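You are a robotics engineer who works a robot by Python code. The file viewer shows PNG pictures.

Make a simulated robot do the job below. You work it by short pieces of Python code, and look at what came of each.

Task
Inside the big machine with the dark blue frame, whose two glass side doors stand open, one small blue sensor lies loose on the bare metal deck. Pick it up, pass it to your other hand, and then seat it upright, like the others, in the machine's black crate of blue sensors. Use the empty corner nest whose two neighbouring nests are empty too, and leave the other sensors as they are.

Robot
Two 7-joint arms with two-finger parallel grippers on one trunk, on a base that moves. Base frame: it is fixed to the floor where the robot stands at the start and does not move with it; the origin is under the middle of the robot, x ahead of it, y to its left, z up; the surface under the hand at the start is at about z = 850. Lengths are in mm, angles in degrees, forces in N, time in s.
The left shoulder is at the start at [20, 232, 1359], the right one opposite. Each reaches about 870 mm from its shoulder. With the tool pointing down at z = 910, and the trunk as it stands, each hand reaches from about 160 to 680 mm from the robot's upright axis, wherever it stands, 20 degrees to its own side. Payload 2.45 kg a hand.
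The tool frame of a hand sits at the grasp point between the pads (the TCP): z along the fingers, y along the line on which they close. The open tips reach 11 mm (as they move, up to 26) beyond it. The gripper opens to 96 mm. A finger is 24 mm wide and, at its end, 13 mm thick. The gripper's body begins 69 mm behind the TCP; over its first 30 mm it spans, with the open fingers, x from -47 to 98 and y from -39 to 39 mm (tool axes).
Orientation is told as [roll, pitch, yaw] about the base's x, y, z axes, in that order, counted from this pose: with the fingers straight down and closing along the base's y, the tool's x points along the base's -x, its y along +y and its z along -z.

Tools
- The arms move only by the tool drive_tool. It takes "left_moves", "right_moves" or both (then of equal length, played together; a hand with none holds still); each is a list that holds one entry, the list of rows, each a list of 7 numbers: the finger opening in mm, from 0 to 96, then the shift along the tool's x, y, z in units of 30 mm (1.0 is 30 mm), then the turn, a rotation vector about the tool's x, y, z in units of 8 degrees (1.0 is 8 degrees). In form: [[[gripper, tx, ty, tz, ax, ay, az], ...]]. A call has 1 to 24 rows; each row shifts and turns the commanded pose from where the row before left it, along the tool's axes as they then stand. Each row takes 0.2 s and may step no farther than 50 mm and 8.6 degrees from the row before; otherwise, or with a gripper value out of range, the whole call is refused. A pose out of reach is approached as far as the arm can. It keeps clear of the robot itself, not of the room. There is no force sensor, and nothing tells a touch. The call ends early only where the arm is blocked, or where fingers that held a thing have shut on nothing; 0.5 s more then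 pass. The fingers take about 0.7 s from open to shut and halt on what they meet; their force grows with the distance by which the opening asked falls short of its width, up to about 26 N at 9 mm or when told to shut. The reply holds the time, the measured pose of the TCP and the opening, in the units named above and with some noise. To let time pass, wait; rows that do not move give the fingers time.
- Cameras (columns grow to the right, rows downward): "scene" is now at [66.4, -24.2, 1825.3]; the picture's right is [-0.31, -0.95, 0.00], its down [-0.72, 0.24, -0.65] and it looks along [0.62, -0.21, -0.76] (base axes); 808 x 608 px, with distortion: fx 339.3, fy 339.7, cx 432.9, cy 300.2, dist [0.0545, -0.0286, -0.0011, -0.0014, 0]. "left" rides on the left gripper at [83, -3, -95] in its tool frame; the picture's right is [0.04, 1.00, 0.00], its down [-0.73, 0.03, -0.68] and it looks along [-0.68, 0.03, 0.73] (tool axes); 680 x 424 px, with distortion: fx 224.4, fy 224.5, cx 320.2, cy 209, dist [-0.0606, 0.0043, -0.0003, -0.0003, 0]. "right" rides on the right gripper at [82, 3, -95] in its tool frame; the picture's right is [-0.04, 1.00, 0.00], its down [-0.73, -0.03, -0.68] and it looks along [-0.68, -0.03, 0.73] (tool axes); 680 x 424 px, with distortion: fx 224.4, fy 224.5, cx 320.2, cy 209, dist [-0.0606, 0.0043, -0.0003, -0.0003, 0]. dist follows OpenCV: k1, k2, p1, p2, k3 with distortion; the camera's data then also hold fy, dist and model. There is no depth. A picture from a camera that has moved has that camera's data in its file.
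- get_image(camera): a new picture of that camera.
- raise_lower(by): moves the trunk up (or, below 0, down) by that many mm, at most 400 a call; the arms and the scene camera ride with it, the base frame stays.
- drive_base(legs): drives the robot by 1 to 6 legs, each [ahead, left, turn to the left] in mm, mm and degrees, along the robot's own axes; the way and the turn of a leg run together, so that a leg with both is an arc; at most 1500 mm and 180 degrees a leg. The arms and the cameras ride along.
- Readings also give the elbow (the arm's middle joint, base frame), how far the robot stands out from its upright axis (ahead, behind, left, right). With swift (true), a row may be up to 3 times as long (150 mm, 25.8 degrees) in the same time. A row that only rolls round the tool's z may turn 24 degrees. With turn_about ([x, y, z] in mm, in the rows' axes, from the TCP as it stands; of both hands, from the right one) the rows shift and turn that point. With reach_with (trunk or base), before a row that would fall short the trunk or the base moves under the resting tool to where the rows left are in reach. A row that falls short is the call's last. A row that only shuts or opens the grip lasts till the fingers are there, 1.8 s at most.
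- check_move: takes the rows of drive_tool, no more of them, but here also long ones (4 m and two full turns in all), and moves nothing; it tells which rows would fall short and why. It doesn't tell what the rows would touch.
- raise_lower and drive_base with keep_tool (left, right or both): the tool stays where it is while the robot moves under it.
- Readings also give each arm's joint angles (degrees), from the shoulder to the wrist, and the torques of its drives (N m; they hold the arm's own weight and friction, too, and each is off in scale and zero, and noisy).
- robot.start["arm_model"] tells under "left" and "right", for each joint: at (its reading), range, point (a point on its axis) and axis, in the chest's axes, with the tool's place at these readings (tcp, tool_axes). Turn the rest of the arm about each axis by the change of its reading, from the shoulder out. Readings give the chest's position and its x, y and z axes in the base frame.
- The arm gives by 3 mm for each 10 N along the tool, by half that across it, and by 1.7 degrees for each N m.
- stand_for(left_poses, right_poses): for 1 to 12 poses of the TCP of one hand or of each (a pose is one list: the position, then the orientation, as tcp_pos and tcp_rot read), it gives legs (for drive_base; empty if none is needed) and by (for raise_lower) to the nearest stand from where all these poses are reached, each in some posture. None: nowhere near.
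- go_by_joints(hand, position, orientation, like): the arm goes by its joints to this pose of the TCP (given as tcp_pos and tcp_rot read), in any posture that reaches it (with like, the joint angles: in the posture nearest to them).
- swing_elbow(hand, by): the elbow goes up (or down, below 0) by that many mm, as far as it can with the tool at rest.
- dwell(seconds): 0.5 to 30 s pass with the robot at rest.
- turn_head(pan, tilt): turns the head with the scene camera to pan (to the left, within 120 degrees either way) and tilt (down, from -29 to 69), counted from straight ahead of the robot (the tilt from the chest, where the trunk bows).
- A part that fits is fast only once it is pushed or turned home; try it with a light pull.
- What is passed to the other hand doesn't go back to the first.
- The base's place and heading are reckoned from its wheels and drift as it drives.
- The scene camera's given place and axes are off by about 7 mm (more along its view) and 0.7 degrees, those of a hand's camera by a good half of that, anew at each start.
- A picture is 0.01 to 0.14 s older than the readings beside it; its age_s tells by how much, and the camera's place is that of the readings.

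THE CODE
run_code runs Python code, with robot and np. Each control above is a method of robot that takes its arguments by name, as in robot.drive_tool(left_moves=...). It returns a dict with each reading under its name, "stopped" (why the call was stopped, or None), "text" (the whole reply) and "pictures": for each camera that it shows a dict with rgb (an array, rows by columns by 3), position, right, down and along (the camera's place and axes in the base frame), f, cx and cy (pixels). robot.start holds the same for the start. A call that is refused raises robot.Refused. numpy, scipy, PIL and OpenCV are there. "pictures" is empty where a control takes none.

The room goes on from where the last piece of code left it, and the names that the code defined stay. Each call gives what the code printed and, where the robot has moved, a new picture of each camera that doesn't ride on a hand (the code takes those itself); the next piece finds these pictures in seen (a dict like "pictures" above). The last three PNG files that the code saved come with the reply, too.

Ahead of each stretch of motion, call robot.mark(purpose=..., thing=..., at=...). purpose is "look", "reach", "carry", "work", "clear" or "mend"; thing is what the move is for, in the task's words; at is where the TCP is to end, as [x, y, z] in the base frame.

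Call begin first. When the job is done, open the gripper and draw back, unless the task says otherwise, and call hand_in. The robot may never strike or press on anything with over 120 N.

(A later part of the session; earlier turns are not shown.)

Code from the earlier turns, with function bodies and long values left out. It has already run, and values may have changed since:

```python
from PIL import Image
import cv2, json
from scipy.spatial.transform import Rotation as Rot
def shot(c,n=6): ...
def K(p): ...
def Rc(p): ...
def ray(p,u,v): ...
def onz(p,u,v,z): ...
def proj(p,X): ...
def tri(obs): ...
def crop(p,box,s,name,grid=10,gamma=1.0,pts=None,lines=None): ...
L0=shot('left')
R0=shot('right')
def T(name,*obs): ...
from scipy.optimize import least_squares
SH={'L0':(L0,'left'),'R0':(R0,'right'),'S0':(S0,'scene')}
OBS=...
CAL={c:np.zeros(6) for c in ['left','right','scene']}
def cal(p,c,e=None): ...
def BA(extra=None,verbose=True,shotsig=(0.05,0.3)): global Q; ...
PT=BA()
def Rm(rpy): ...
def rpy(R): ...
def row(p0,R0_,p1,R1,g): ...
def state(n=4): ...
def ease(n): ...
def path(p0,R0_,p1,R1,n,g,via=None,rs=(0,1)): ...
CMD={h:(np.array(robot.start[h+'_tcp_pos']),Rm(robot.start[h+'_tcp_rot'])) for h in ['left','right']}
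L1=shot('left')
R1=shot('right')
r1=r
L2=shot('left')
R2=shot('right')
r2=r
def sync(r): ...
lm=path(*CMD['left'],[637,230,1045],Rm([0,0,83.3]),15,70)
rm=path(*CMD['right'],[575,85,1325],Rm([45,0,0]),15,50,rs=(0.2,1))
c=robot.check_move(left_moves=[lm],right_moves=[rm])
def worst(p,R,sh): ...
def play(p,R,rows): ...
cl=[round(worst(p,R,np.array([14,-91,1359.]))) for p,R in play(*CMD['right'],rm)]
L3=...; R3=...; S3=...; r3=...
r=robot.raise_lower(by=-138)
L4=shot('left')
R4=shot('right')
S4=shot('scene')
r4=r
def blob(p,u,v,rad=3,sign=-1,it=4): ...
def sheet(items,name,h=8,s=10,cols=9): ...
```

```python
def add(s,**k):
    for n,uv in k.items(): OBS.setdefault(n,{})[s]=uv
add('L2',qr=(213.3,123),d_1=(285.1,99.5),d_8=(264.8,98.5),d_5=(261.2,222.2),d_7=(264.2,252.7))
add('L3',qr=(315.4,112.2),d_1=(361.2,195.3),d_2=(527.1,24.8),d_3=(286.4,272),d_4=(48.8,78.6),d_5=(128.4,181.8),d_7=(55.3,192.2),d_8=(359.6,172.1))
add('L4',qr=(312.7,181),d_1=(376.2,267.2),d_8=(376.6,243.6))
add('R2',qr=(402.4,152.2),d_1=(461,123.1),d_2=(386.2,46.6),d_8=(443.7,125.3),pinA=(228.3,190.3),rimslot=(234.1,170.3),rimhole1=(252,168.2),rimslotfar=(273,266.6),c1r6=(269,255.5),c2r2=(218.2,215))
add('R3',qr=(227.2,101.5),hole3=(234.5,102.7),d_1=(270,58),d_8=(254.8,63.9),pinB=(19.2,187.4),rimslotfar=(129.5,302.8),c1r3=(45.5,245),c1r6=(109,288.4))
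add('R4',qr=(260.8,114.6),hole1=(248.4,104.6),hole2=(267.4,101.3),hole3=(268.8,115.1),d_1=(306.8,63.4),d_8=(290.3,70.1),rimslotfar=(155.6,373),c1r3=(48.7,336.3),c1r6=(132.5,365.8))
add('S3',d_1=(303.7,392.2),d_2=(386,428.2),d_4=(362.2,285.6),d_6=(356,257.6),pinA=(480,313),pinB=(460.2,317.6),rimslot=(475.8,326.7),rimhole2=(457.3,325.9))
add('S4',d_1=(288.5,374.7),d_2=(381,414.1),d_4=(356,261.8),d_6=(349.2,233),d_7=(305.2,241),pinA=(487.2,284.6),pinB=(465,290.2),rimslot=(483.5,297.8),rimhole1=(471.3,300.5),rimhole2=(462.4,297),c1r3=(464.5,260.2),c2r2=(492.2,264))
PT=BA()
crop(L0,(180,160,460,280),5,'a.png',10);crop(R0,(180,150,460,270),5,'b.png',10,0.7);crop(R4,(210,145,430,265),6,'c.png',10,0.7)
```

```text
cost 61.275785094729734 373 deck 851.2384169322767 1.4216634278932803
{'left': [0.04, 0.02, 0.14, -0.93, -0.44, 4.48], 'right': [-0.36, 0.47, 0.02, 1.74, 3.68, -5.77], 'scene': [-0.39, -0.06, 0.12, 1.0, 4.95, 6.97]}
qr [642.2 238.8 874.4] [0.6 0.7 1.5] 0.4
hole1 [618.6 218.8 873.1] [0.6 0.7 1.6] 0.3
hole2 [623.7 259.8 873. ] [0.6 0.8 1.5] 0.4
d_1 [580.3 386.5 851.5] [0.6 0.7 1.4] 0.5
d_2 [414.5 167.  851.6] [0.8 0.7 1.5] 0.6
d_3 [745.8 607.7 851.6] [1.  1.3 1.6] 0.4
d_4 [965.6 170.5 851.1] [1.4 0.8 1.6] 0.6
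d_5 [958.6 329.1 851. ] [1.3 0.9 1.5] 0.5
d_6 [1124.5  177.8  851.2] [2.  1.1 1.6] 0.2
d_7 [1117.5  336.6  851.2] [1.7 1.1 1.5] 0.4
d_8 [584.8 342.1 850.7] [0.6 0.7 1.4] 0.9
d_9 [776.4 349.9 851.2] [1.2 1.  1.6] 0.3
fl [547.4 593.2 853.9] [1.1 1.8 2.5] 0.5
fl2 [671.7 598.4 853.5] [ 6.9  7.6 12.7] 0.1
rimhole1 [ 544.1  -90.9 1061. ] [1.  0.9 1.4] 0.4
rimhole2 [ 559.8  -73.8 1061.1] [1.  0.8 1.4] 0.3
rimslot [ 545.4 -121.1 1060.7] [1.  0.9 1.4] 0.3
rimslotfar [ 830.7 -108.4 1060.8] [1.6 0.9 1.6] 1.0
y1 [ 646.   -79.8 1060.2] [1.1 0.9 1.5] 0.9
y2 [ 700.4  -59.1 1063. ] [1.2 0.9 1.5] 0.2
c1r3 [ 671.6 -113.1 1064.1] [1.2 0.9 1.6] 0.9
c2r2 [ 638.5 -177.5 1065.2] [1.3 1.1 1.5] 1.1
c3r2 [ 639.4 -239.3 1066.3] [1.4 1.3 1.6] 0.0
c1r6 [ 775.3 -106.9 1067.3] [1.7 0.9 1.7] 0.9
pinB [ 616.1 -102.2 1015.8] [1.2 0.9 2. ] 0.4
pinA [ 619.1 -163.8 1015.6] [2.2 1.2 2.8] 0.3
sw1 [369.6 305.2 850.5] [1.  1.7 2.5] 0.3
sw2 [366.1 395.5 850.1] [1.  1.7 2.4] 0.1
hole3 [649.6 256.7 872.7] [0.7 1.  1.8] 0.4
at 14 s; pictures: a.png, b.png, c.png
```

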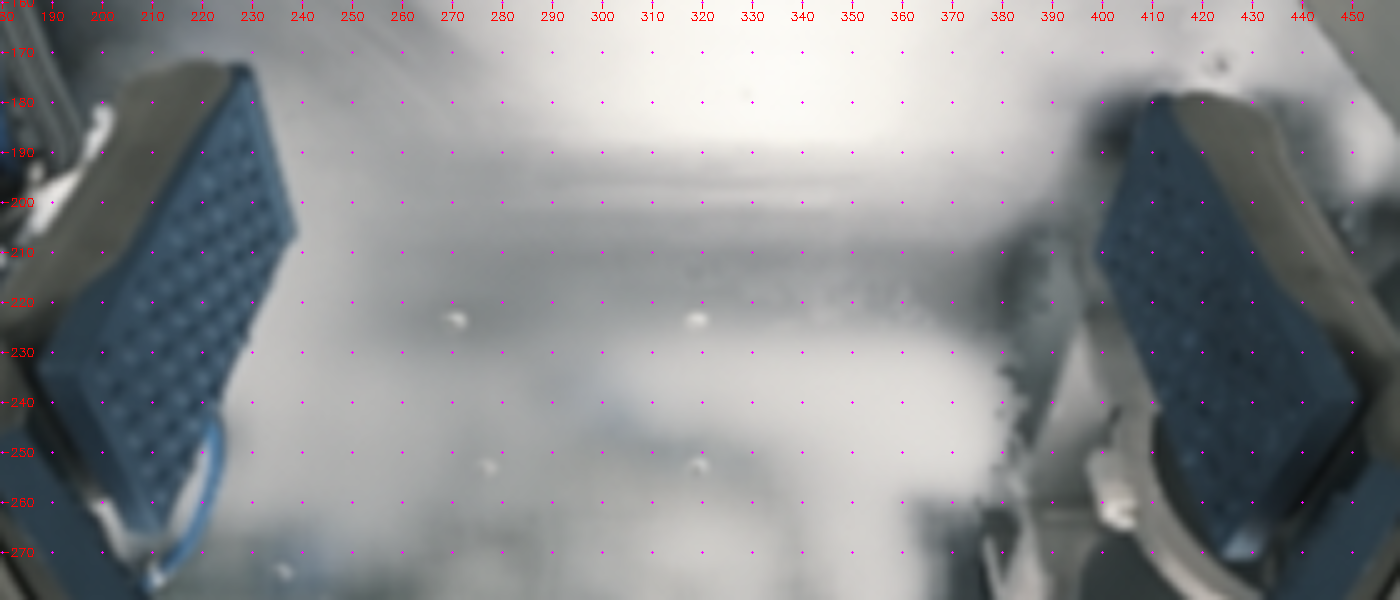

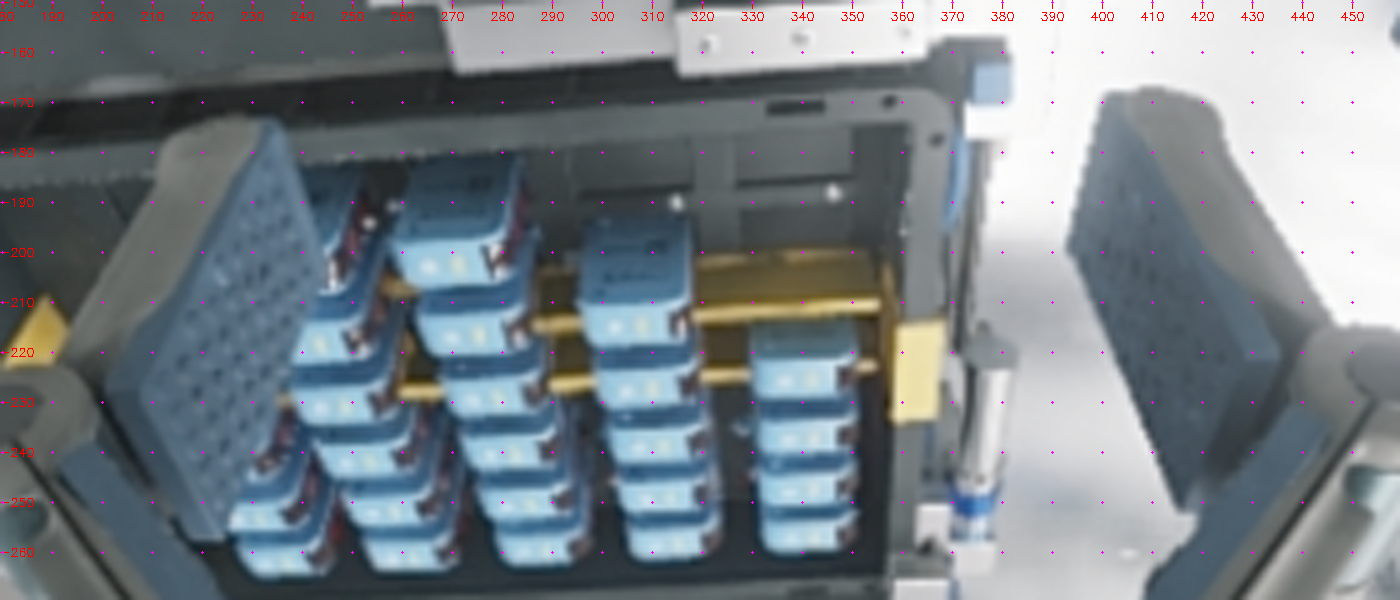

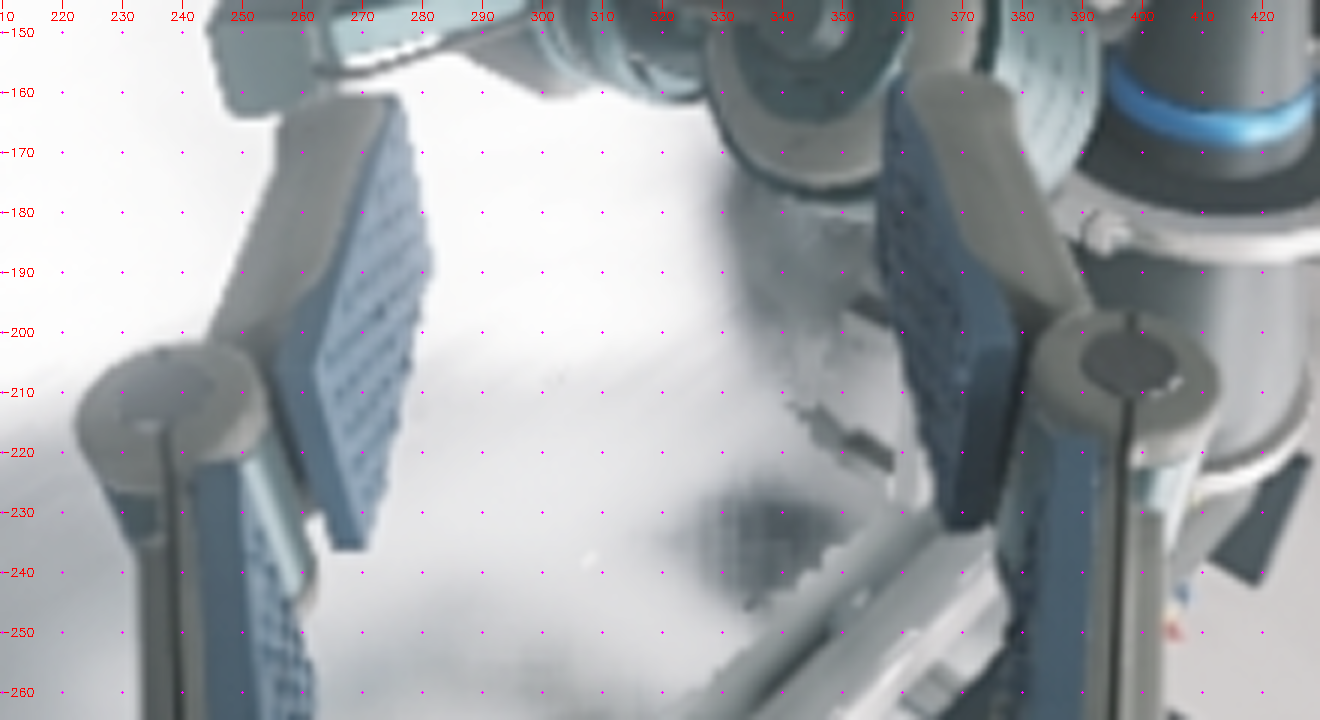

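```python
def pose(r,h): return np.array(r[h+'_tcp_pos']),Rm(r[h+'_tcp_rot'])
# nominal mount from readings
MNT={}
for h,lst in [('left',[(L0,robot.start),(L1,r1),(L2,r2),(L3,r3),(L4,r4)]),('right',[(R0,robot.start),(R1,r1),(R2,r2),(R3,r3),(R4,r4)])]:
    ts=[];Rs=[]
    for q,rr in lst:
        p,R=pose(rr,h); ts.append(R.T@(q['position']-p)); Rs.append(R.T@Rc(q))
    print(h,np.array(ts)); MNT[h]=(np.median(ts,0),Rot.from_matrix(Rs).mean().as_matrix())
def tcp(q,h):
    R=Rc(q)@MNT[h][1].T; return q['position']-R@MNT[h][0],R
def toolcam(q,h,e=None):
    z=dict(q); z['position']=MNT[h][0]; z['right'],z['down'],z['along']=MNT[h][1].T; return cal(z,h,e)
def onplane(p,u,v,n,d):
    n=np.array(n,float); w=ray(p,u,v); o=p['position']; return o+w*(d-o@n)/(w@n)
TIPS=[('left',96,[(229.5,172.3),(239.2,206.5),(409.5,178),(398.3,211.5)]),('left',69.7,[(257.8,163.7),(263.3,196.5),(382.8,167.7),(374.8,199.5)]),
('right',96,[(235.3,173.3),(244.3,204),(399.8,168),(392.7,199.7)]),('right',49.7,[(276.3,160.3),(282,189),(358,157.3),(355.5,187)])]
for h,g,pts in TIPS:
    c=toolcam(L0,h); print(h,g,[onplane(c,u,v,[0,1,0],sg*g/2) for (u,v),sg in zip(pts,[-1,-1,1,1])])
print(tcp(L4,'left')[0],tcp(L3,'left')[0])
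```

```text
left [[ 82.7  -3.8 -94.3]
 [ 82.2  -3.5 -95.1]
 [ 82.4  -4.6 -94.2]
 [ 82.4  -2.9 -96.7]
 [ 82.5  -3.9 -93.6]]
right [[ 83.5   4.8 -94.7]
 [ 84.7   4.4 -94.6]
 [ 83.    3.6 -93.8]
 [ 83.1   3.6 -92.7]
 [ 82.5   2.6 -94.2]]
left 96 [array([ 15.2, -48. ,   4.8]), array([ -8.7, -48. ,   5.3]), array([10.7, 48. , 11.6]), array([-13.6,  48. ,  10.2])]
left 69.7 [array([ 16.3, -34.9,  11.8]), array([ -6.1, -34.9,  11.9]), array([10.7, 34.9, 21. ]), array([-13.1,  34.9,  20.4])]
right 96 [array([  9.8, -48. ,  12.5]), array([-13.2, -48. ,  10.3]), array([14.9, 48. ,  4.8]), array([-7.7, 48. ,  4. ])]
right 49.7 [array([  9.5, -24.9,  26.3]), array([-14.7, -24.9,  27.2]), array([19.8, 24.9,  9.2]), array([-0.6, 24.9,  8.7])]
[634.7 228.2 909.7] [ 634.4  228.2 1048. ]
at 14 s; pictures: none, as the robot has not moved
```

```python
MNT['left']=(np.array([82.6,-3.45,-94.6]),MNT['left'][1]);MNT['right']=(np.array([82.5,3.4,-94.6]),MNT['right'][1])
ODO=np.zeros(3)
def odo(q,o):
    q=dict(q);Rz=Rot.from_euler('z',o[2],degrees=True).as_matrix()
    q['position']=Rz@q['position']+[o[0],o[1],0]
    for k in ['right','down','along']: q[k]=Rz@q[k]
    return q
def BA(verbose=True,shotsig=(0.06,0.6),show=None):
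    global Q,ODO
    names=[n for n in OBS if len(OBS[n])>1]; sn=list(SH)
    X0=[tri([(cal(*SH[s]),*uv) for s,uv in OBS[n].items()])[0] for n in names]
    cams=['left','right','scene']; nt=len(TIPS); b=23+nt
    x0=np.r_[np.concatenate([CAL[c] for c in cams]),848,ODO,11.5,[11 if t[1]>95 else 20 for t in TIPS],np.zeros(6*len(sn)),np.ravel(X0)]
    def cam(x,j):
        s=sn[j];p,c=SH[s];i=cams.index(c);q=cal(p,c,x[6*i:6*i+6]+x[b+6*j:b+6*j+6])
        return odo(q,x[19:22]) if s[1:] in('0','1') else q
    IDX=[[i for i,n in enumerate(names) if s in OBS[n]] for s in sn]; UV=[np.array([OBS[names[i]][s] for i in idx]) for s,idx in zip(sn,IDX)]
    def f(x):
        E={c:x[6*i:6*i+6] for i,c in enumerate(cams)}; zd=x[18]; D=x[b:b+6*len(sn)].reshape(-1,6); X=x[b+6*len(sn):].reshape(-1,3)
        r=list(x[19:22]/[3,3,.4])+[(x[22]-11.5)/.5]
        for c in cams:
            k=1 if c=='scene' else .55
            r+=list(E[c][:3]/(0.45*k))+list(E[c][3:]/(np.array([4.5,4.5,7])*k))
        for j,s in enumerate(sn):
            r+=list(D[j][:3]/shotsig[0])+list(D[j][3:]/shotsig[1])
            if IDX[j]: r+=list(((proj(cam(x,j),X[IDX[j]])-UV[j])/0.4).ravel())
        r+=[(X[i,2]-zd)/0.7 for i,n in enumerate(names) if n.startswith('d_')]
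        zz=[X[names.index(n),2] for n in ['hole1','hole2','hole3','qr']]; r+=list(np.diff(zz)/.3)
        for i,(h,g,pts) in enumerate(TIPS):
            w=x[22];z=x[23+i]
            r+=list(((proj(toolcam(L0,h,E[h]),[[w,-g/2,z],[-w,-g/2,z],[w,g/2,z],[-w,g/2,z]])-pts)/0.7).ravel())
            if g>95: r.append((z-10.3)/.7)
        return np.array(r)
    s=least_squares(f,x0,loss='soft_l1',f_scale=2); x=s.x
    for i,c in enumerate(cams): CAL[c]=x[6*i:6*i+6]
    PT=dict(zip(names,x[b+6*len(sn):].reshape(-1,3))); ODO=x[19:22]
    sd=np.sqrt(np.diag(np.linalg.inv(s.jac.T@s.jac)))
    print('cost',s.cost,len(s.fun),'deck',x[18],sd[18],'odo',np.round(ODO,2).tolist(),'tips',x[22:b]); print({c:np.round(CAL[c],2).tolist() for c in CAL})
    Q={s_:cam(x,j) for j,s_ in enumerate(sn)}
    for i,n in enumerate(names):
        if show is None or n in show: print(n,PT[n],sd[b+6*len(sn)+3*i:][:3],round(max(np.linalg.norm(proj(Q[s_],PT[n])[0]-uv) for s_,uv in OBS[n].items()),1))
    return PT
PT=BA(show=['qr','hole1','hole2','hole3','pinA','pinB','c1r3','c2r2','rimslot'])
for h,g,pts in TIPS:
    c=toolcam(L0,h); print(h,g,[onplane(c,u,v,[0,1,0],sg*g/2) for (u,v),sg in zip(pts,[-1,-1,1,1])])
q=Q['L4'];c=toolcam(L4,'left');Rt=Rc(q)@Rc(c).T;pt=q['position']-Rt@c['position'];print(pt,rpy(Rt))
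zt=PT['hole2'][2]
for nm,uv in dict(topL=(308,138.8),topR=(345,140.7),f1=(295.8,150),f2=(295.5,198),b1=(358.5,151),b2=(349,201),botL=(302,204.5),botR=(343,206.5),h1=OBS['hole1']['L4'],h2=OBS['hole2']['L4'],h3=OBS['hole3']['L4']).items():
    print(nm,Rt.T@(onz(q,*uv,zt)-pt))
for nm,uv in dict(con1=(363,179.5),con2=(362,189.7),con0=(354,179.5),led=(323.8,131.3),bump=(358,168)).items():
    print(nm,Rt.T@(onz(q,*uv,zt-11)-pt))
crop(L4,(330,150,380,210),16,'a.png',5,1.6);crop(L3,(295,72,355,140),14,'b.png',5,1.4)
```

```text
cost 68.30779084388939 414 deck 848.224355956815 1.0022230125715448 odo [-0.92, -0.03, 0.07] tips [11.8 10.4 19.9  9.9 23.3]
{'left': [0.11, -0.05, 0.15, 0.25, -1.21, 7.24], 'right': [-0.29, 0.48, 0.05, 0.38, 2.56, -4.1], 'scene': [-0.47, -0.03, 0.14, 0.58, 5.17, 7.74]}
qr [641.7 239.8 871.4] [0.5 0.7 1. ] 0.3
hole1 [618.  219.4 871. ] [0.5 0.6 1. ] 0.2
hole2 [623.1 260.2 871.1] [0.5 0.7 1. ] 0.4
rimslot [ 545.3 -121.2 1058.1] [0.8 0.8 1.1] 0.3
c1r3 [ 671.6 -112.9 1061.5] [1.1 0.8 1.3] 1.0
c2r2 [ 638.5 -177.6 1062.6] [1.1 1.  1.2] 1.0
pinB [ 616.3 -102.  1012.6] [1.  0.8 1.7] 0.4
pinA [ 619.2 -163.9 1012.5] [2.1 1.1 2.8] 0.3
hole3 [648.8 256.7 871.2] [0.5 0.8 1. ] 0.4
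left 96 [array([ 12.2, -48. ,  10.3]), array([-12.4, -48. ,  10.7]), array([11.5, 48. , 11.2]), array([-12.2,  48. ,  10. ])]
left 69.7 [array([ 12.4, -34.9,  19. ]), array([-11. , -34.8,  19. ]), array([12.2, 34.9, 19.4]), array([-10.8,  34.9,  19. ])]
right 96 [array([ 11.2, -48. ,  10.9]), array([-11.2, -48. ,   8.8]), array([11.6, 48. , 10.2]), array([-11.9,  48. ,   9.5])]
right 49.7 [array([ 12.6, -24.9,  21.5]), array([-10.4, -24.9,  22.4]), array([13.9, 24.9, 19.5]), array([-8.1, 24.9, 19.1])]
[635.4 228.5 909.5] [-0.2 -0.2 83.4]
topL [18.8 -7.9 38.4]
topR [18.5 14.4 38.3]
f1 [ 11.  -15.5  38.5]
f2 [-28.  -17.   38.6]
b1 [12.  23.5 38.3]
b2 [-29.2  22.7  38.5]
botL [-34.2 -12.4  38.6]
botR [-34.9  18.8  38.5]
h1 [11.2 16.3 38.4]
h2 [-29.9  15.9  38.5]
h3 [-29.4  -9.9  38.6]
con1 [-17.1  32.8  49.4]
con2 [-26.7  33.6  49.4]
con0 [-17.3  26.   49.4]
led [19.1  1.7 49.4]
bump [-7.2 27.5 49.4]
at 14 s; pictures: a.png, b.png
```

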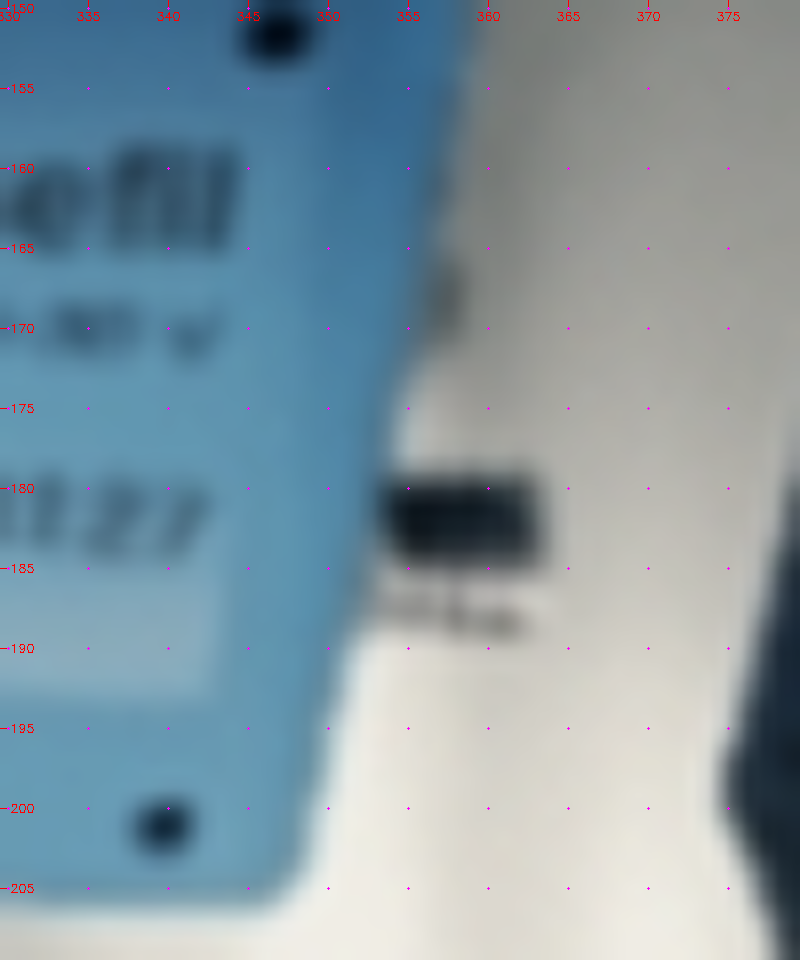

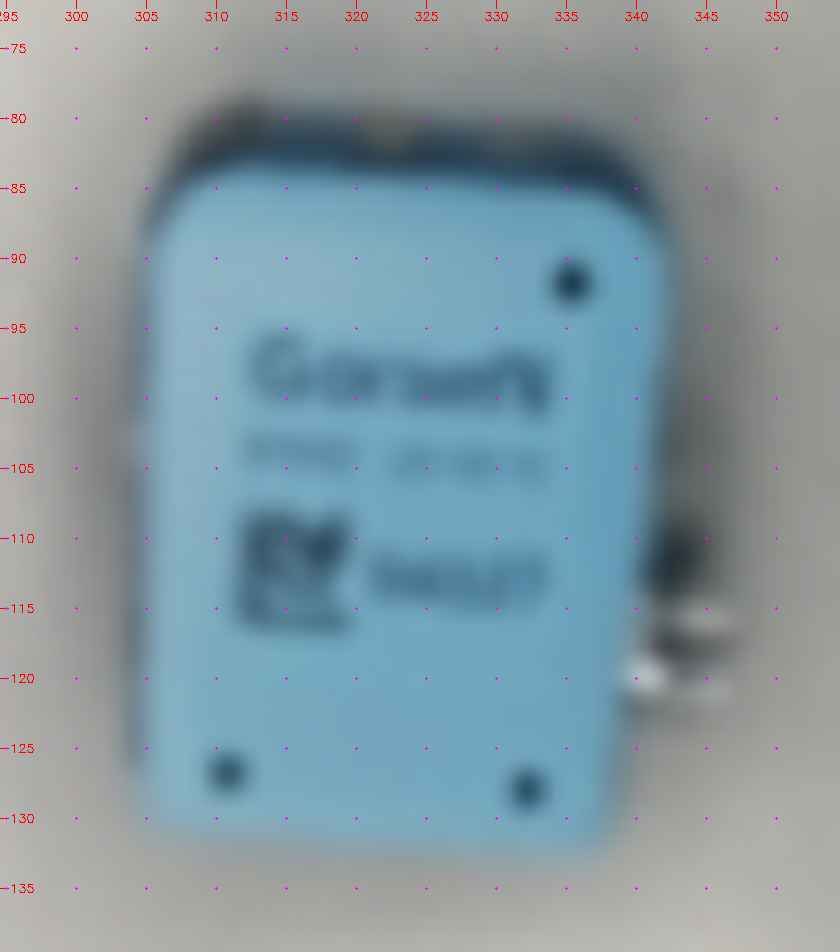

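```python
p0,R0_=pt,Rt
p1=p0+R0_@np.array([-1,3.1,32.]);R1_=Rm([0,0,83.4-0.9])
rows=path(p0,R0_,p1,R1_,5,64)
print(robot.check_move(left_moves=[rows])['text'],p1)
robot.mark(purpose='reach',thing='loose blue sensor',at=p1.tolist())
r=robot.drive_tool(left_moves=[rows]);print(r['text'])
L5=shot('left',3);c=toolcam(L5,'left')
print(tcp(L5,'left')[0])
crop(L5,(220,130,430,300),6,'a.png',10,pts=proj(cal(L5,'left'),[PT['hole1'],PT['hole2'],PT['hole3']]))
```

```text
every row is in reach [632.6 229.9 877.5]
time: 14.9
left_tcp_pos: [633.4, 228.3, 876.6]
left_tcp_rot: [0.3, 0.3, 82.2]
left_finger_gap: 63.8
left_joint angles: [79.0, 6.7, -90.1, 40.7, -96.7, 79.6, -63.1]
left_joint torques: [18.26, -0.16, 3.25, -0.7, 0.18, 0.09, 0.12]
left_elbow: [357.3, 383.6, 1146.4]
right_tcp_pos: [574.2, 83.5, 1188.0]
right_tcp_rot: [44.9, 0.2, 0.0]
right_finger_gap: 49.7
right_joint angles: [82.8, 26.3, -52.9, 74.4, 104.0, -86.8, 48.4]
right_joint torques: [20.47, 0.6, 8.93, 2.77, 0.57, 0.66, -0.03]
right_elbow: [335.1, -223.1, 1189.5]
left joints allow a turn about the tool's z of: [100.0, -230.0]
trunk travel left (down, up): [-388.0, 178.0]
robot x, y, heading: [-6.8, 141.6, -0.2]
stands out: [693.0, 280.0, 309.0, 446.0]
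chest position: [5.0, 138.7, 1220.9]
chest axes: [[0.9996, -0.0011, -0.028], [0.0011, 1.0, 0.0009], [0.028, -0.0009, 0.9996]]
head pan, tilt: [-13.9, 50.0]
[632.6 229.2 875.8]
at 15 s; pictures: scene, a.png
```

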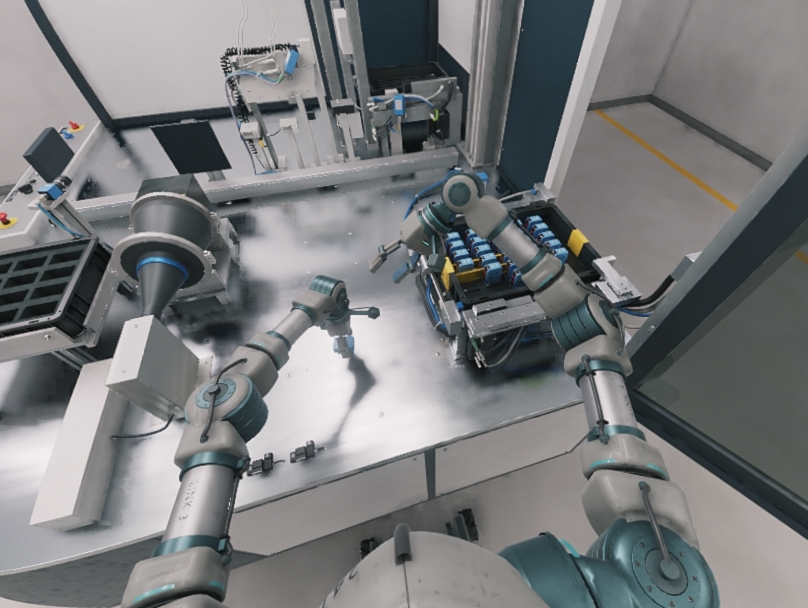

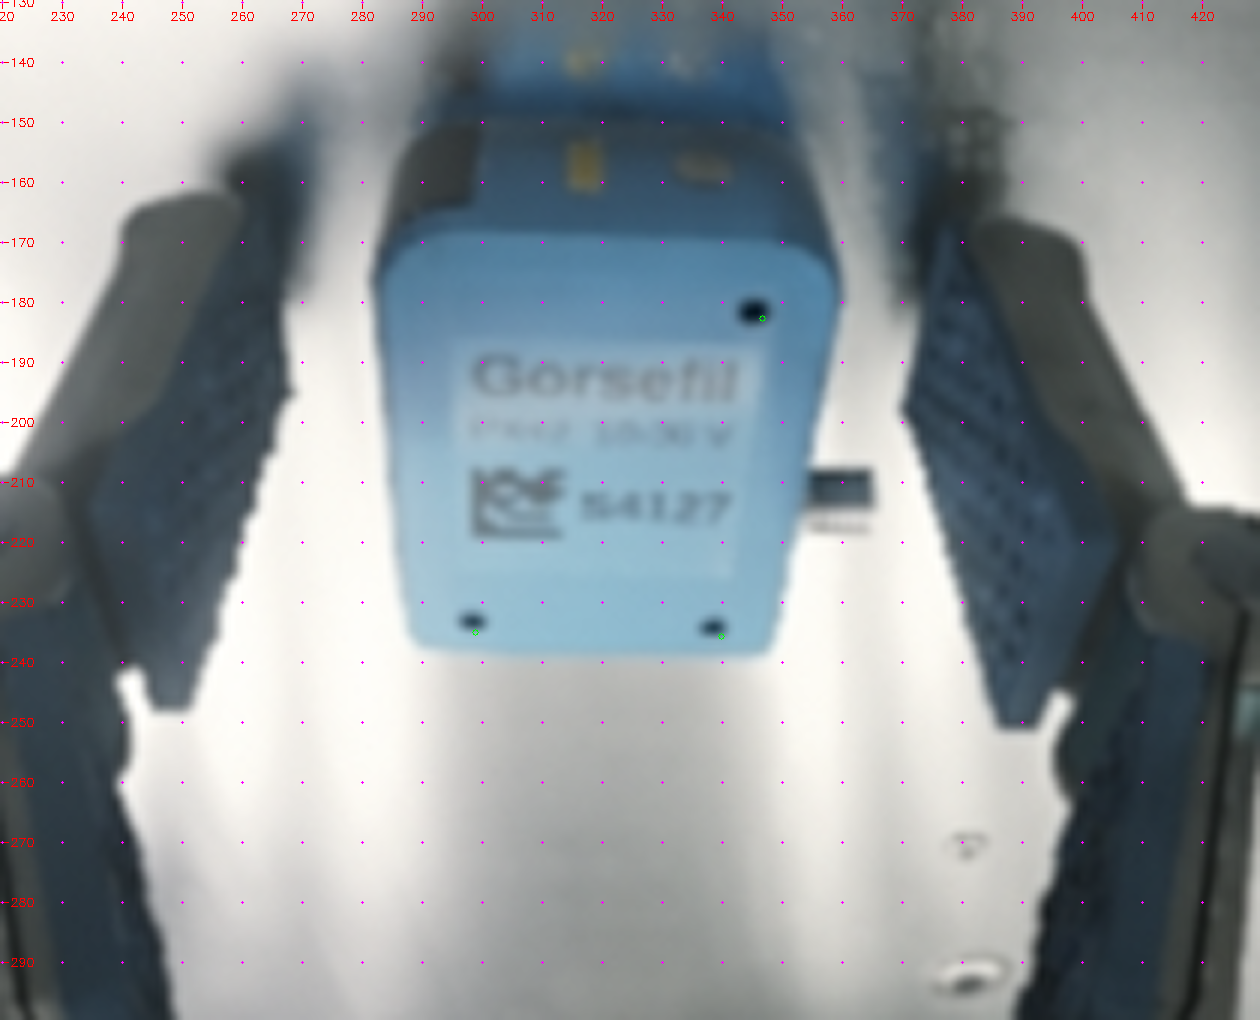

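```python
r=robot.drive_tool(left_moves=[[[0,0,0,0,0,0,0]]]);print(r['left_finger_gap'],r['left_tcp_pos'],r['stopped'])
L6=shot('left',3);crop(L6,(220,130,430,300),5,'a.png',10)
if 34<r['left_finger_gap']<43:
    robot.mark(purpose='carry',thing='blue sensor',at=[633,229,1014])
    r=robot.raise_lower(by=138);print(r['text'])
    L7=shot('left');R7=shot('right');S7=shot('scene');r7=r
    crop(L7,(220,130,430,300),6,'b.png',10);crop(R7,(0,0,680,424),2,'c.png',0,0.8)
```

```text
42.2 [632.3, 228.4, 877.8] None
time: 18.2
left_tcp_pos: [634.0, 228.2, 998.9]
left_tcp_rot: [0.1, 0.1, 82.4]
left_finger_gap: 0.0
left_joint angles: [79.4, 5.8, -92.4, 38.8, -94.0, 79.3, -64.0]
left_joint torques: [18.24, -0.52, 3.32, -1.96, 0.3, 0.24, 0.07]
left_elbow: [351.7, 379.4, 1271.2]
right_tcp_pos: [574.6, 84.3, 1307.0]
right_tcp_rot: [44.9, 0.2, -0.1]
right_finger_gap: 49.7
right_joint angles: [76.2, 19.6, -38.2, 72.4, 92.5, -96.5, 49.2]
right_joint torques: [20.97, -0.16, 7.08, 4.51, 0.68, 0.65, 0.02]
right_elbow: [337.1, -191.1, 1278.2]
trunk travel left (down, up): [-501.0, 65.0]
robot x, y, heading: [-6.9, 141.6, -0.2]
stands out: [694.0, 280.0, 305.0, 411.0]
chest position: [1.5, 139.1, 1332.8]
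chest axes: [[1.0, -0.0012, -0.0081], [0.0012, 1.0, 0.0008], [0.0081, -0.0008, 1.0]]
head pan, tilt: [-13.9, 50.0]
stopped: the held thing left the tool; the commanded pose is now the measured one
at 18 s; pictures: scene, a.png, b.png, c.png
```

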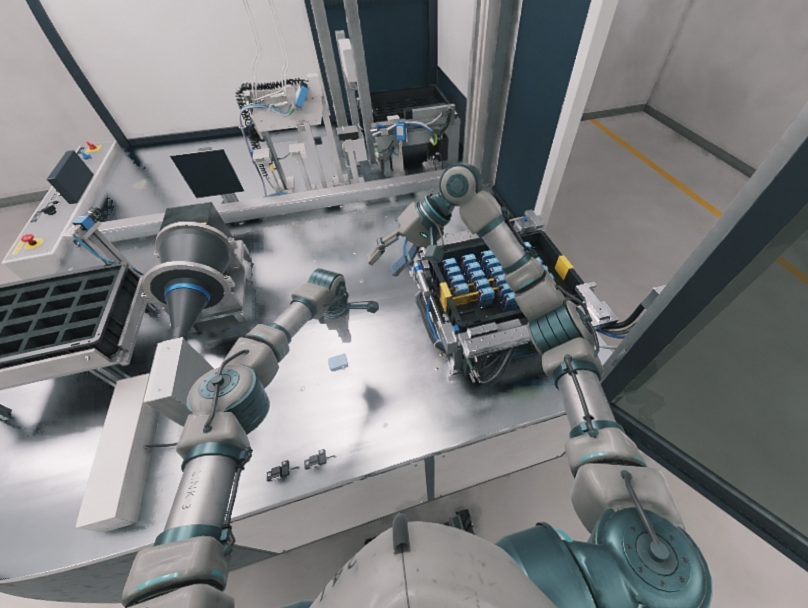

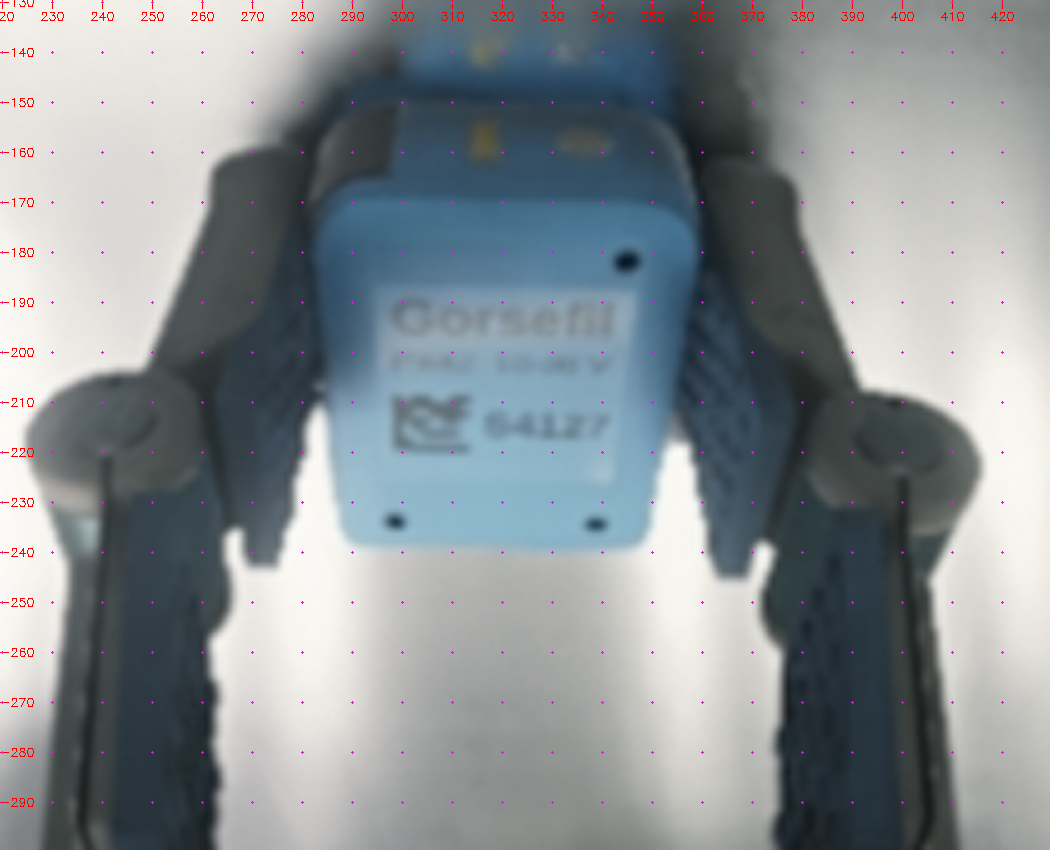

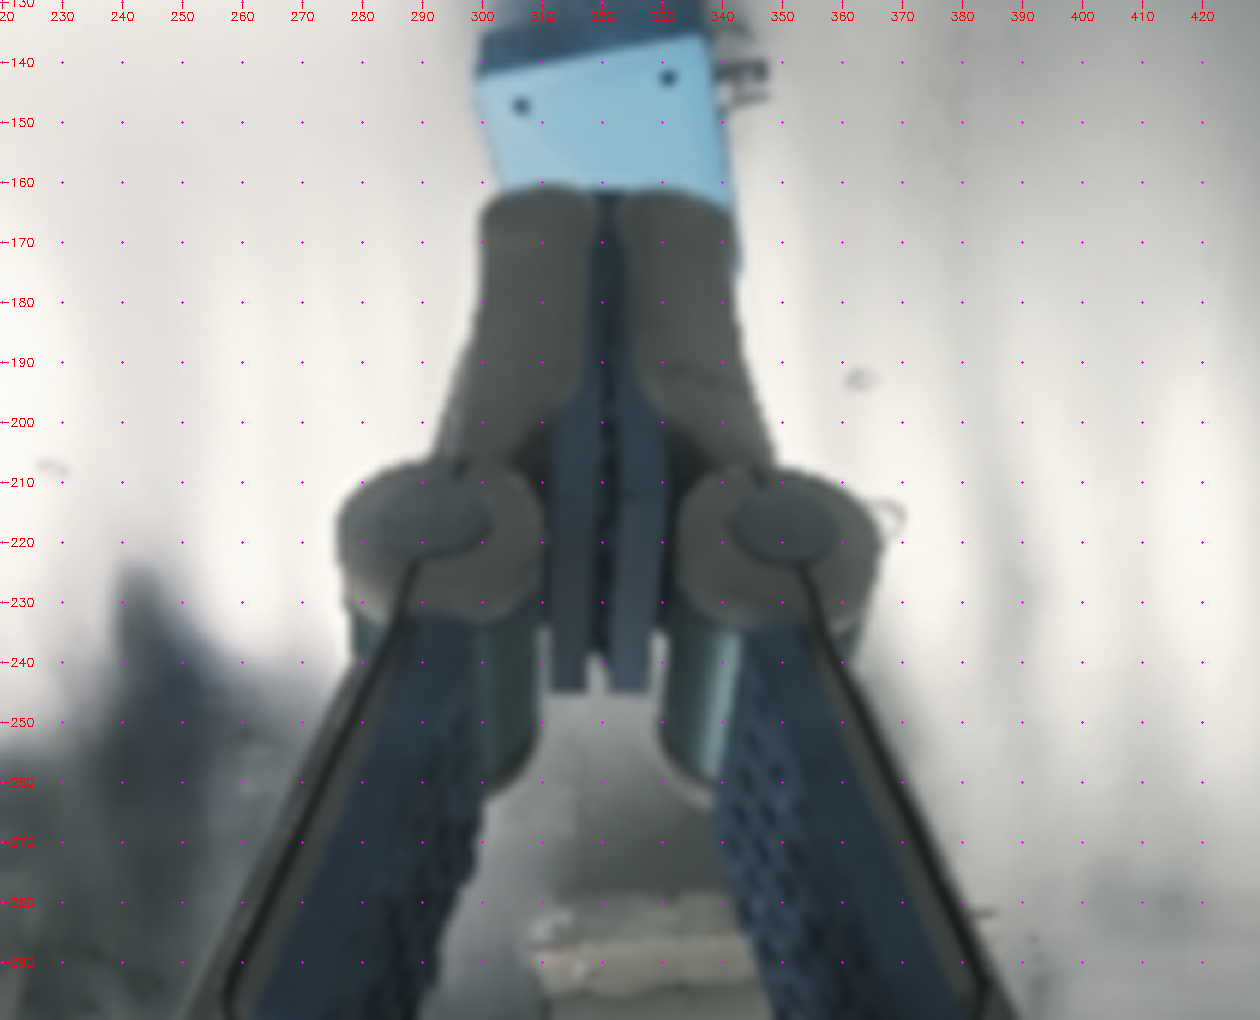

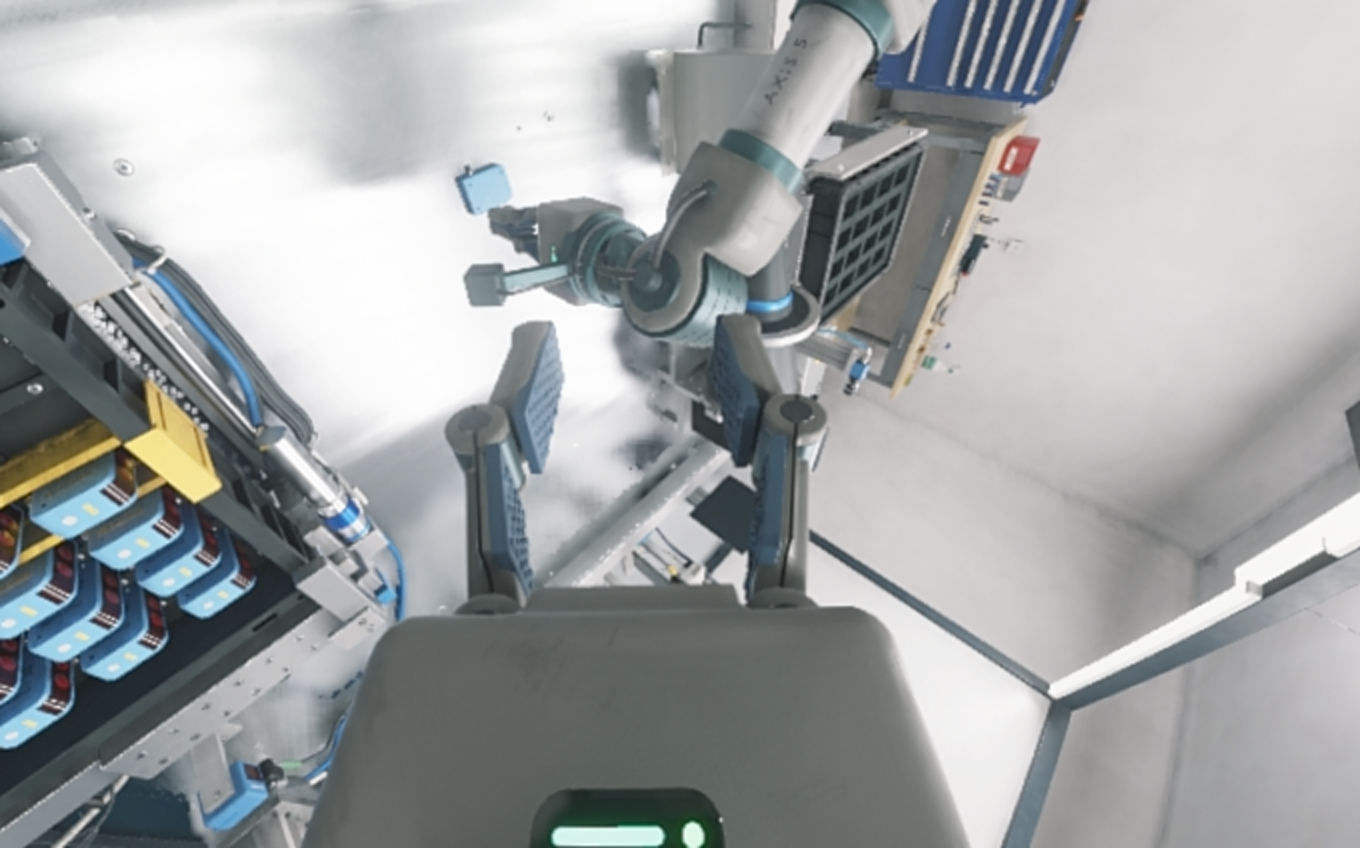

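```python
print(tcp(L5,'left')[0],tcp(L6,'left')[0],rpy(tcp(L5,'left')[1]),rpy(tcp(L6,'left')[1]))
g5=cv2.cvtColor(L5['rgb'],cv2.COLOR_RGB2GRAY);g6=cv2.cvtColor(L6['rgb'],cv2.COLOR_RGB2GRAY)
pp=np.float32(np.vstack([proj(cal(L5,'left'),[PT['d_5'],PT['d_7'],PT['sw1'],PT['sw2']]),[[345,181.5],[298.3,233],[338.5,234],[306,213],[317,157]]]))
p2,stt,err=cv2.calcOpticalFlowPyrLK(g5,g6,pp,None,winSize=(13,13),maxLevel=0)
print(np.c_[pp,np.round(p2-pp,2)].round(2).tolist())
crop(L6,(250,130,390,250),10,'a.png',10,0.6);crop(L5,(230,130,410,250),8,'b.png',10,0.6)
Image.fromarray(np.vstack([L5['rgb'],L6['rgb']])).resize((1224,1526)).save('c.png')
```

```text
[632.6 229.2 875.8] [633.  228.2 877.1] [ 0.2  0.2 82.3] [ 0.   0.1 82.3]
[[41.02000045776367, 277.5799865722656, 1.1799999475479126, -1.090000033378601], [-44.18000030517578, 281.8699951171875, 0.0, 0.0], [624.9400024414062, 226.8000030517578, 1.809999942779541, 1.0099999904632568], [566.52001953125, 280.42999267578125, 0.9900000095367432, 0.8399999737739563], [345.0, 181.5, -0.3799999952316284, 0.6800000071525574], [298.29998779296875, 233.0, 0.1899999976158142, 0.8299999833106995], [338.5, 234.0, 0.3799999952316284, 0.46000000834465027], [306.0, 213.0, 0.20000000298023224, 0.5699999928474426], [317.0, 157.0, -0.550000011920929, 0.3700000047683716]]
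at 18 s; pictures: a.png, b.png, c.png
```

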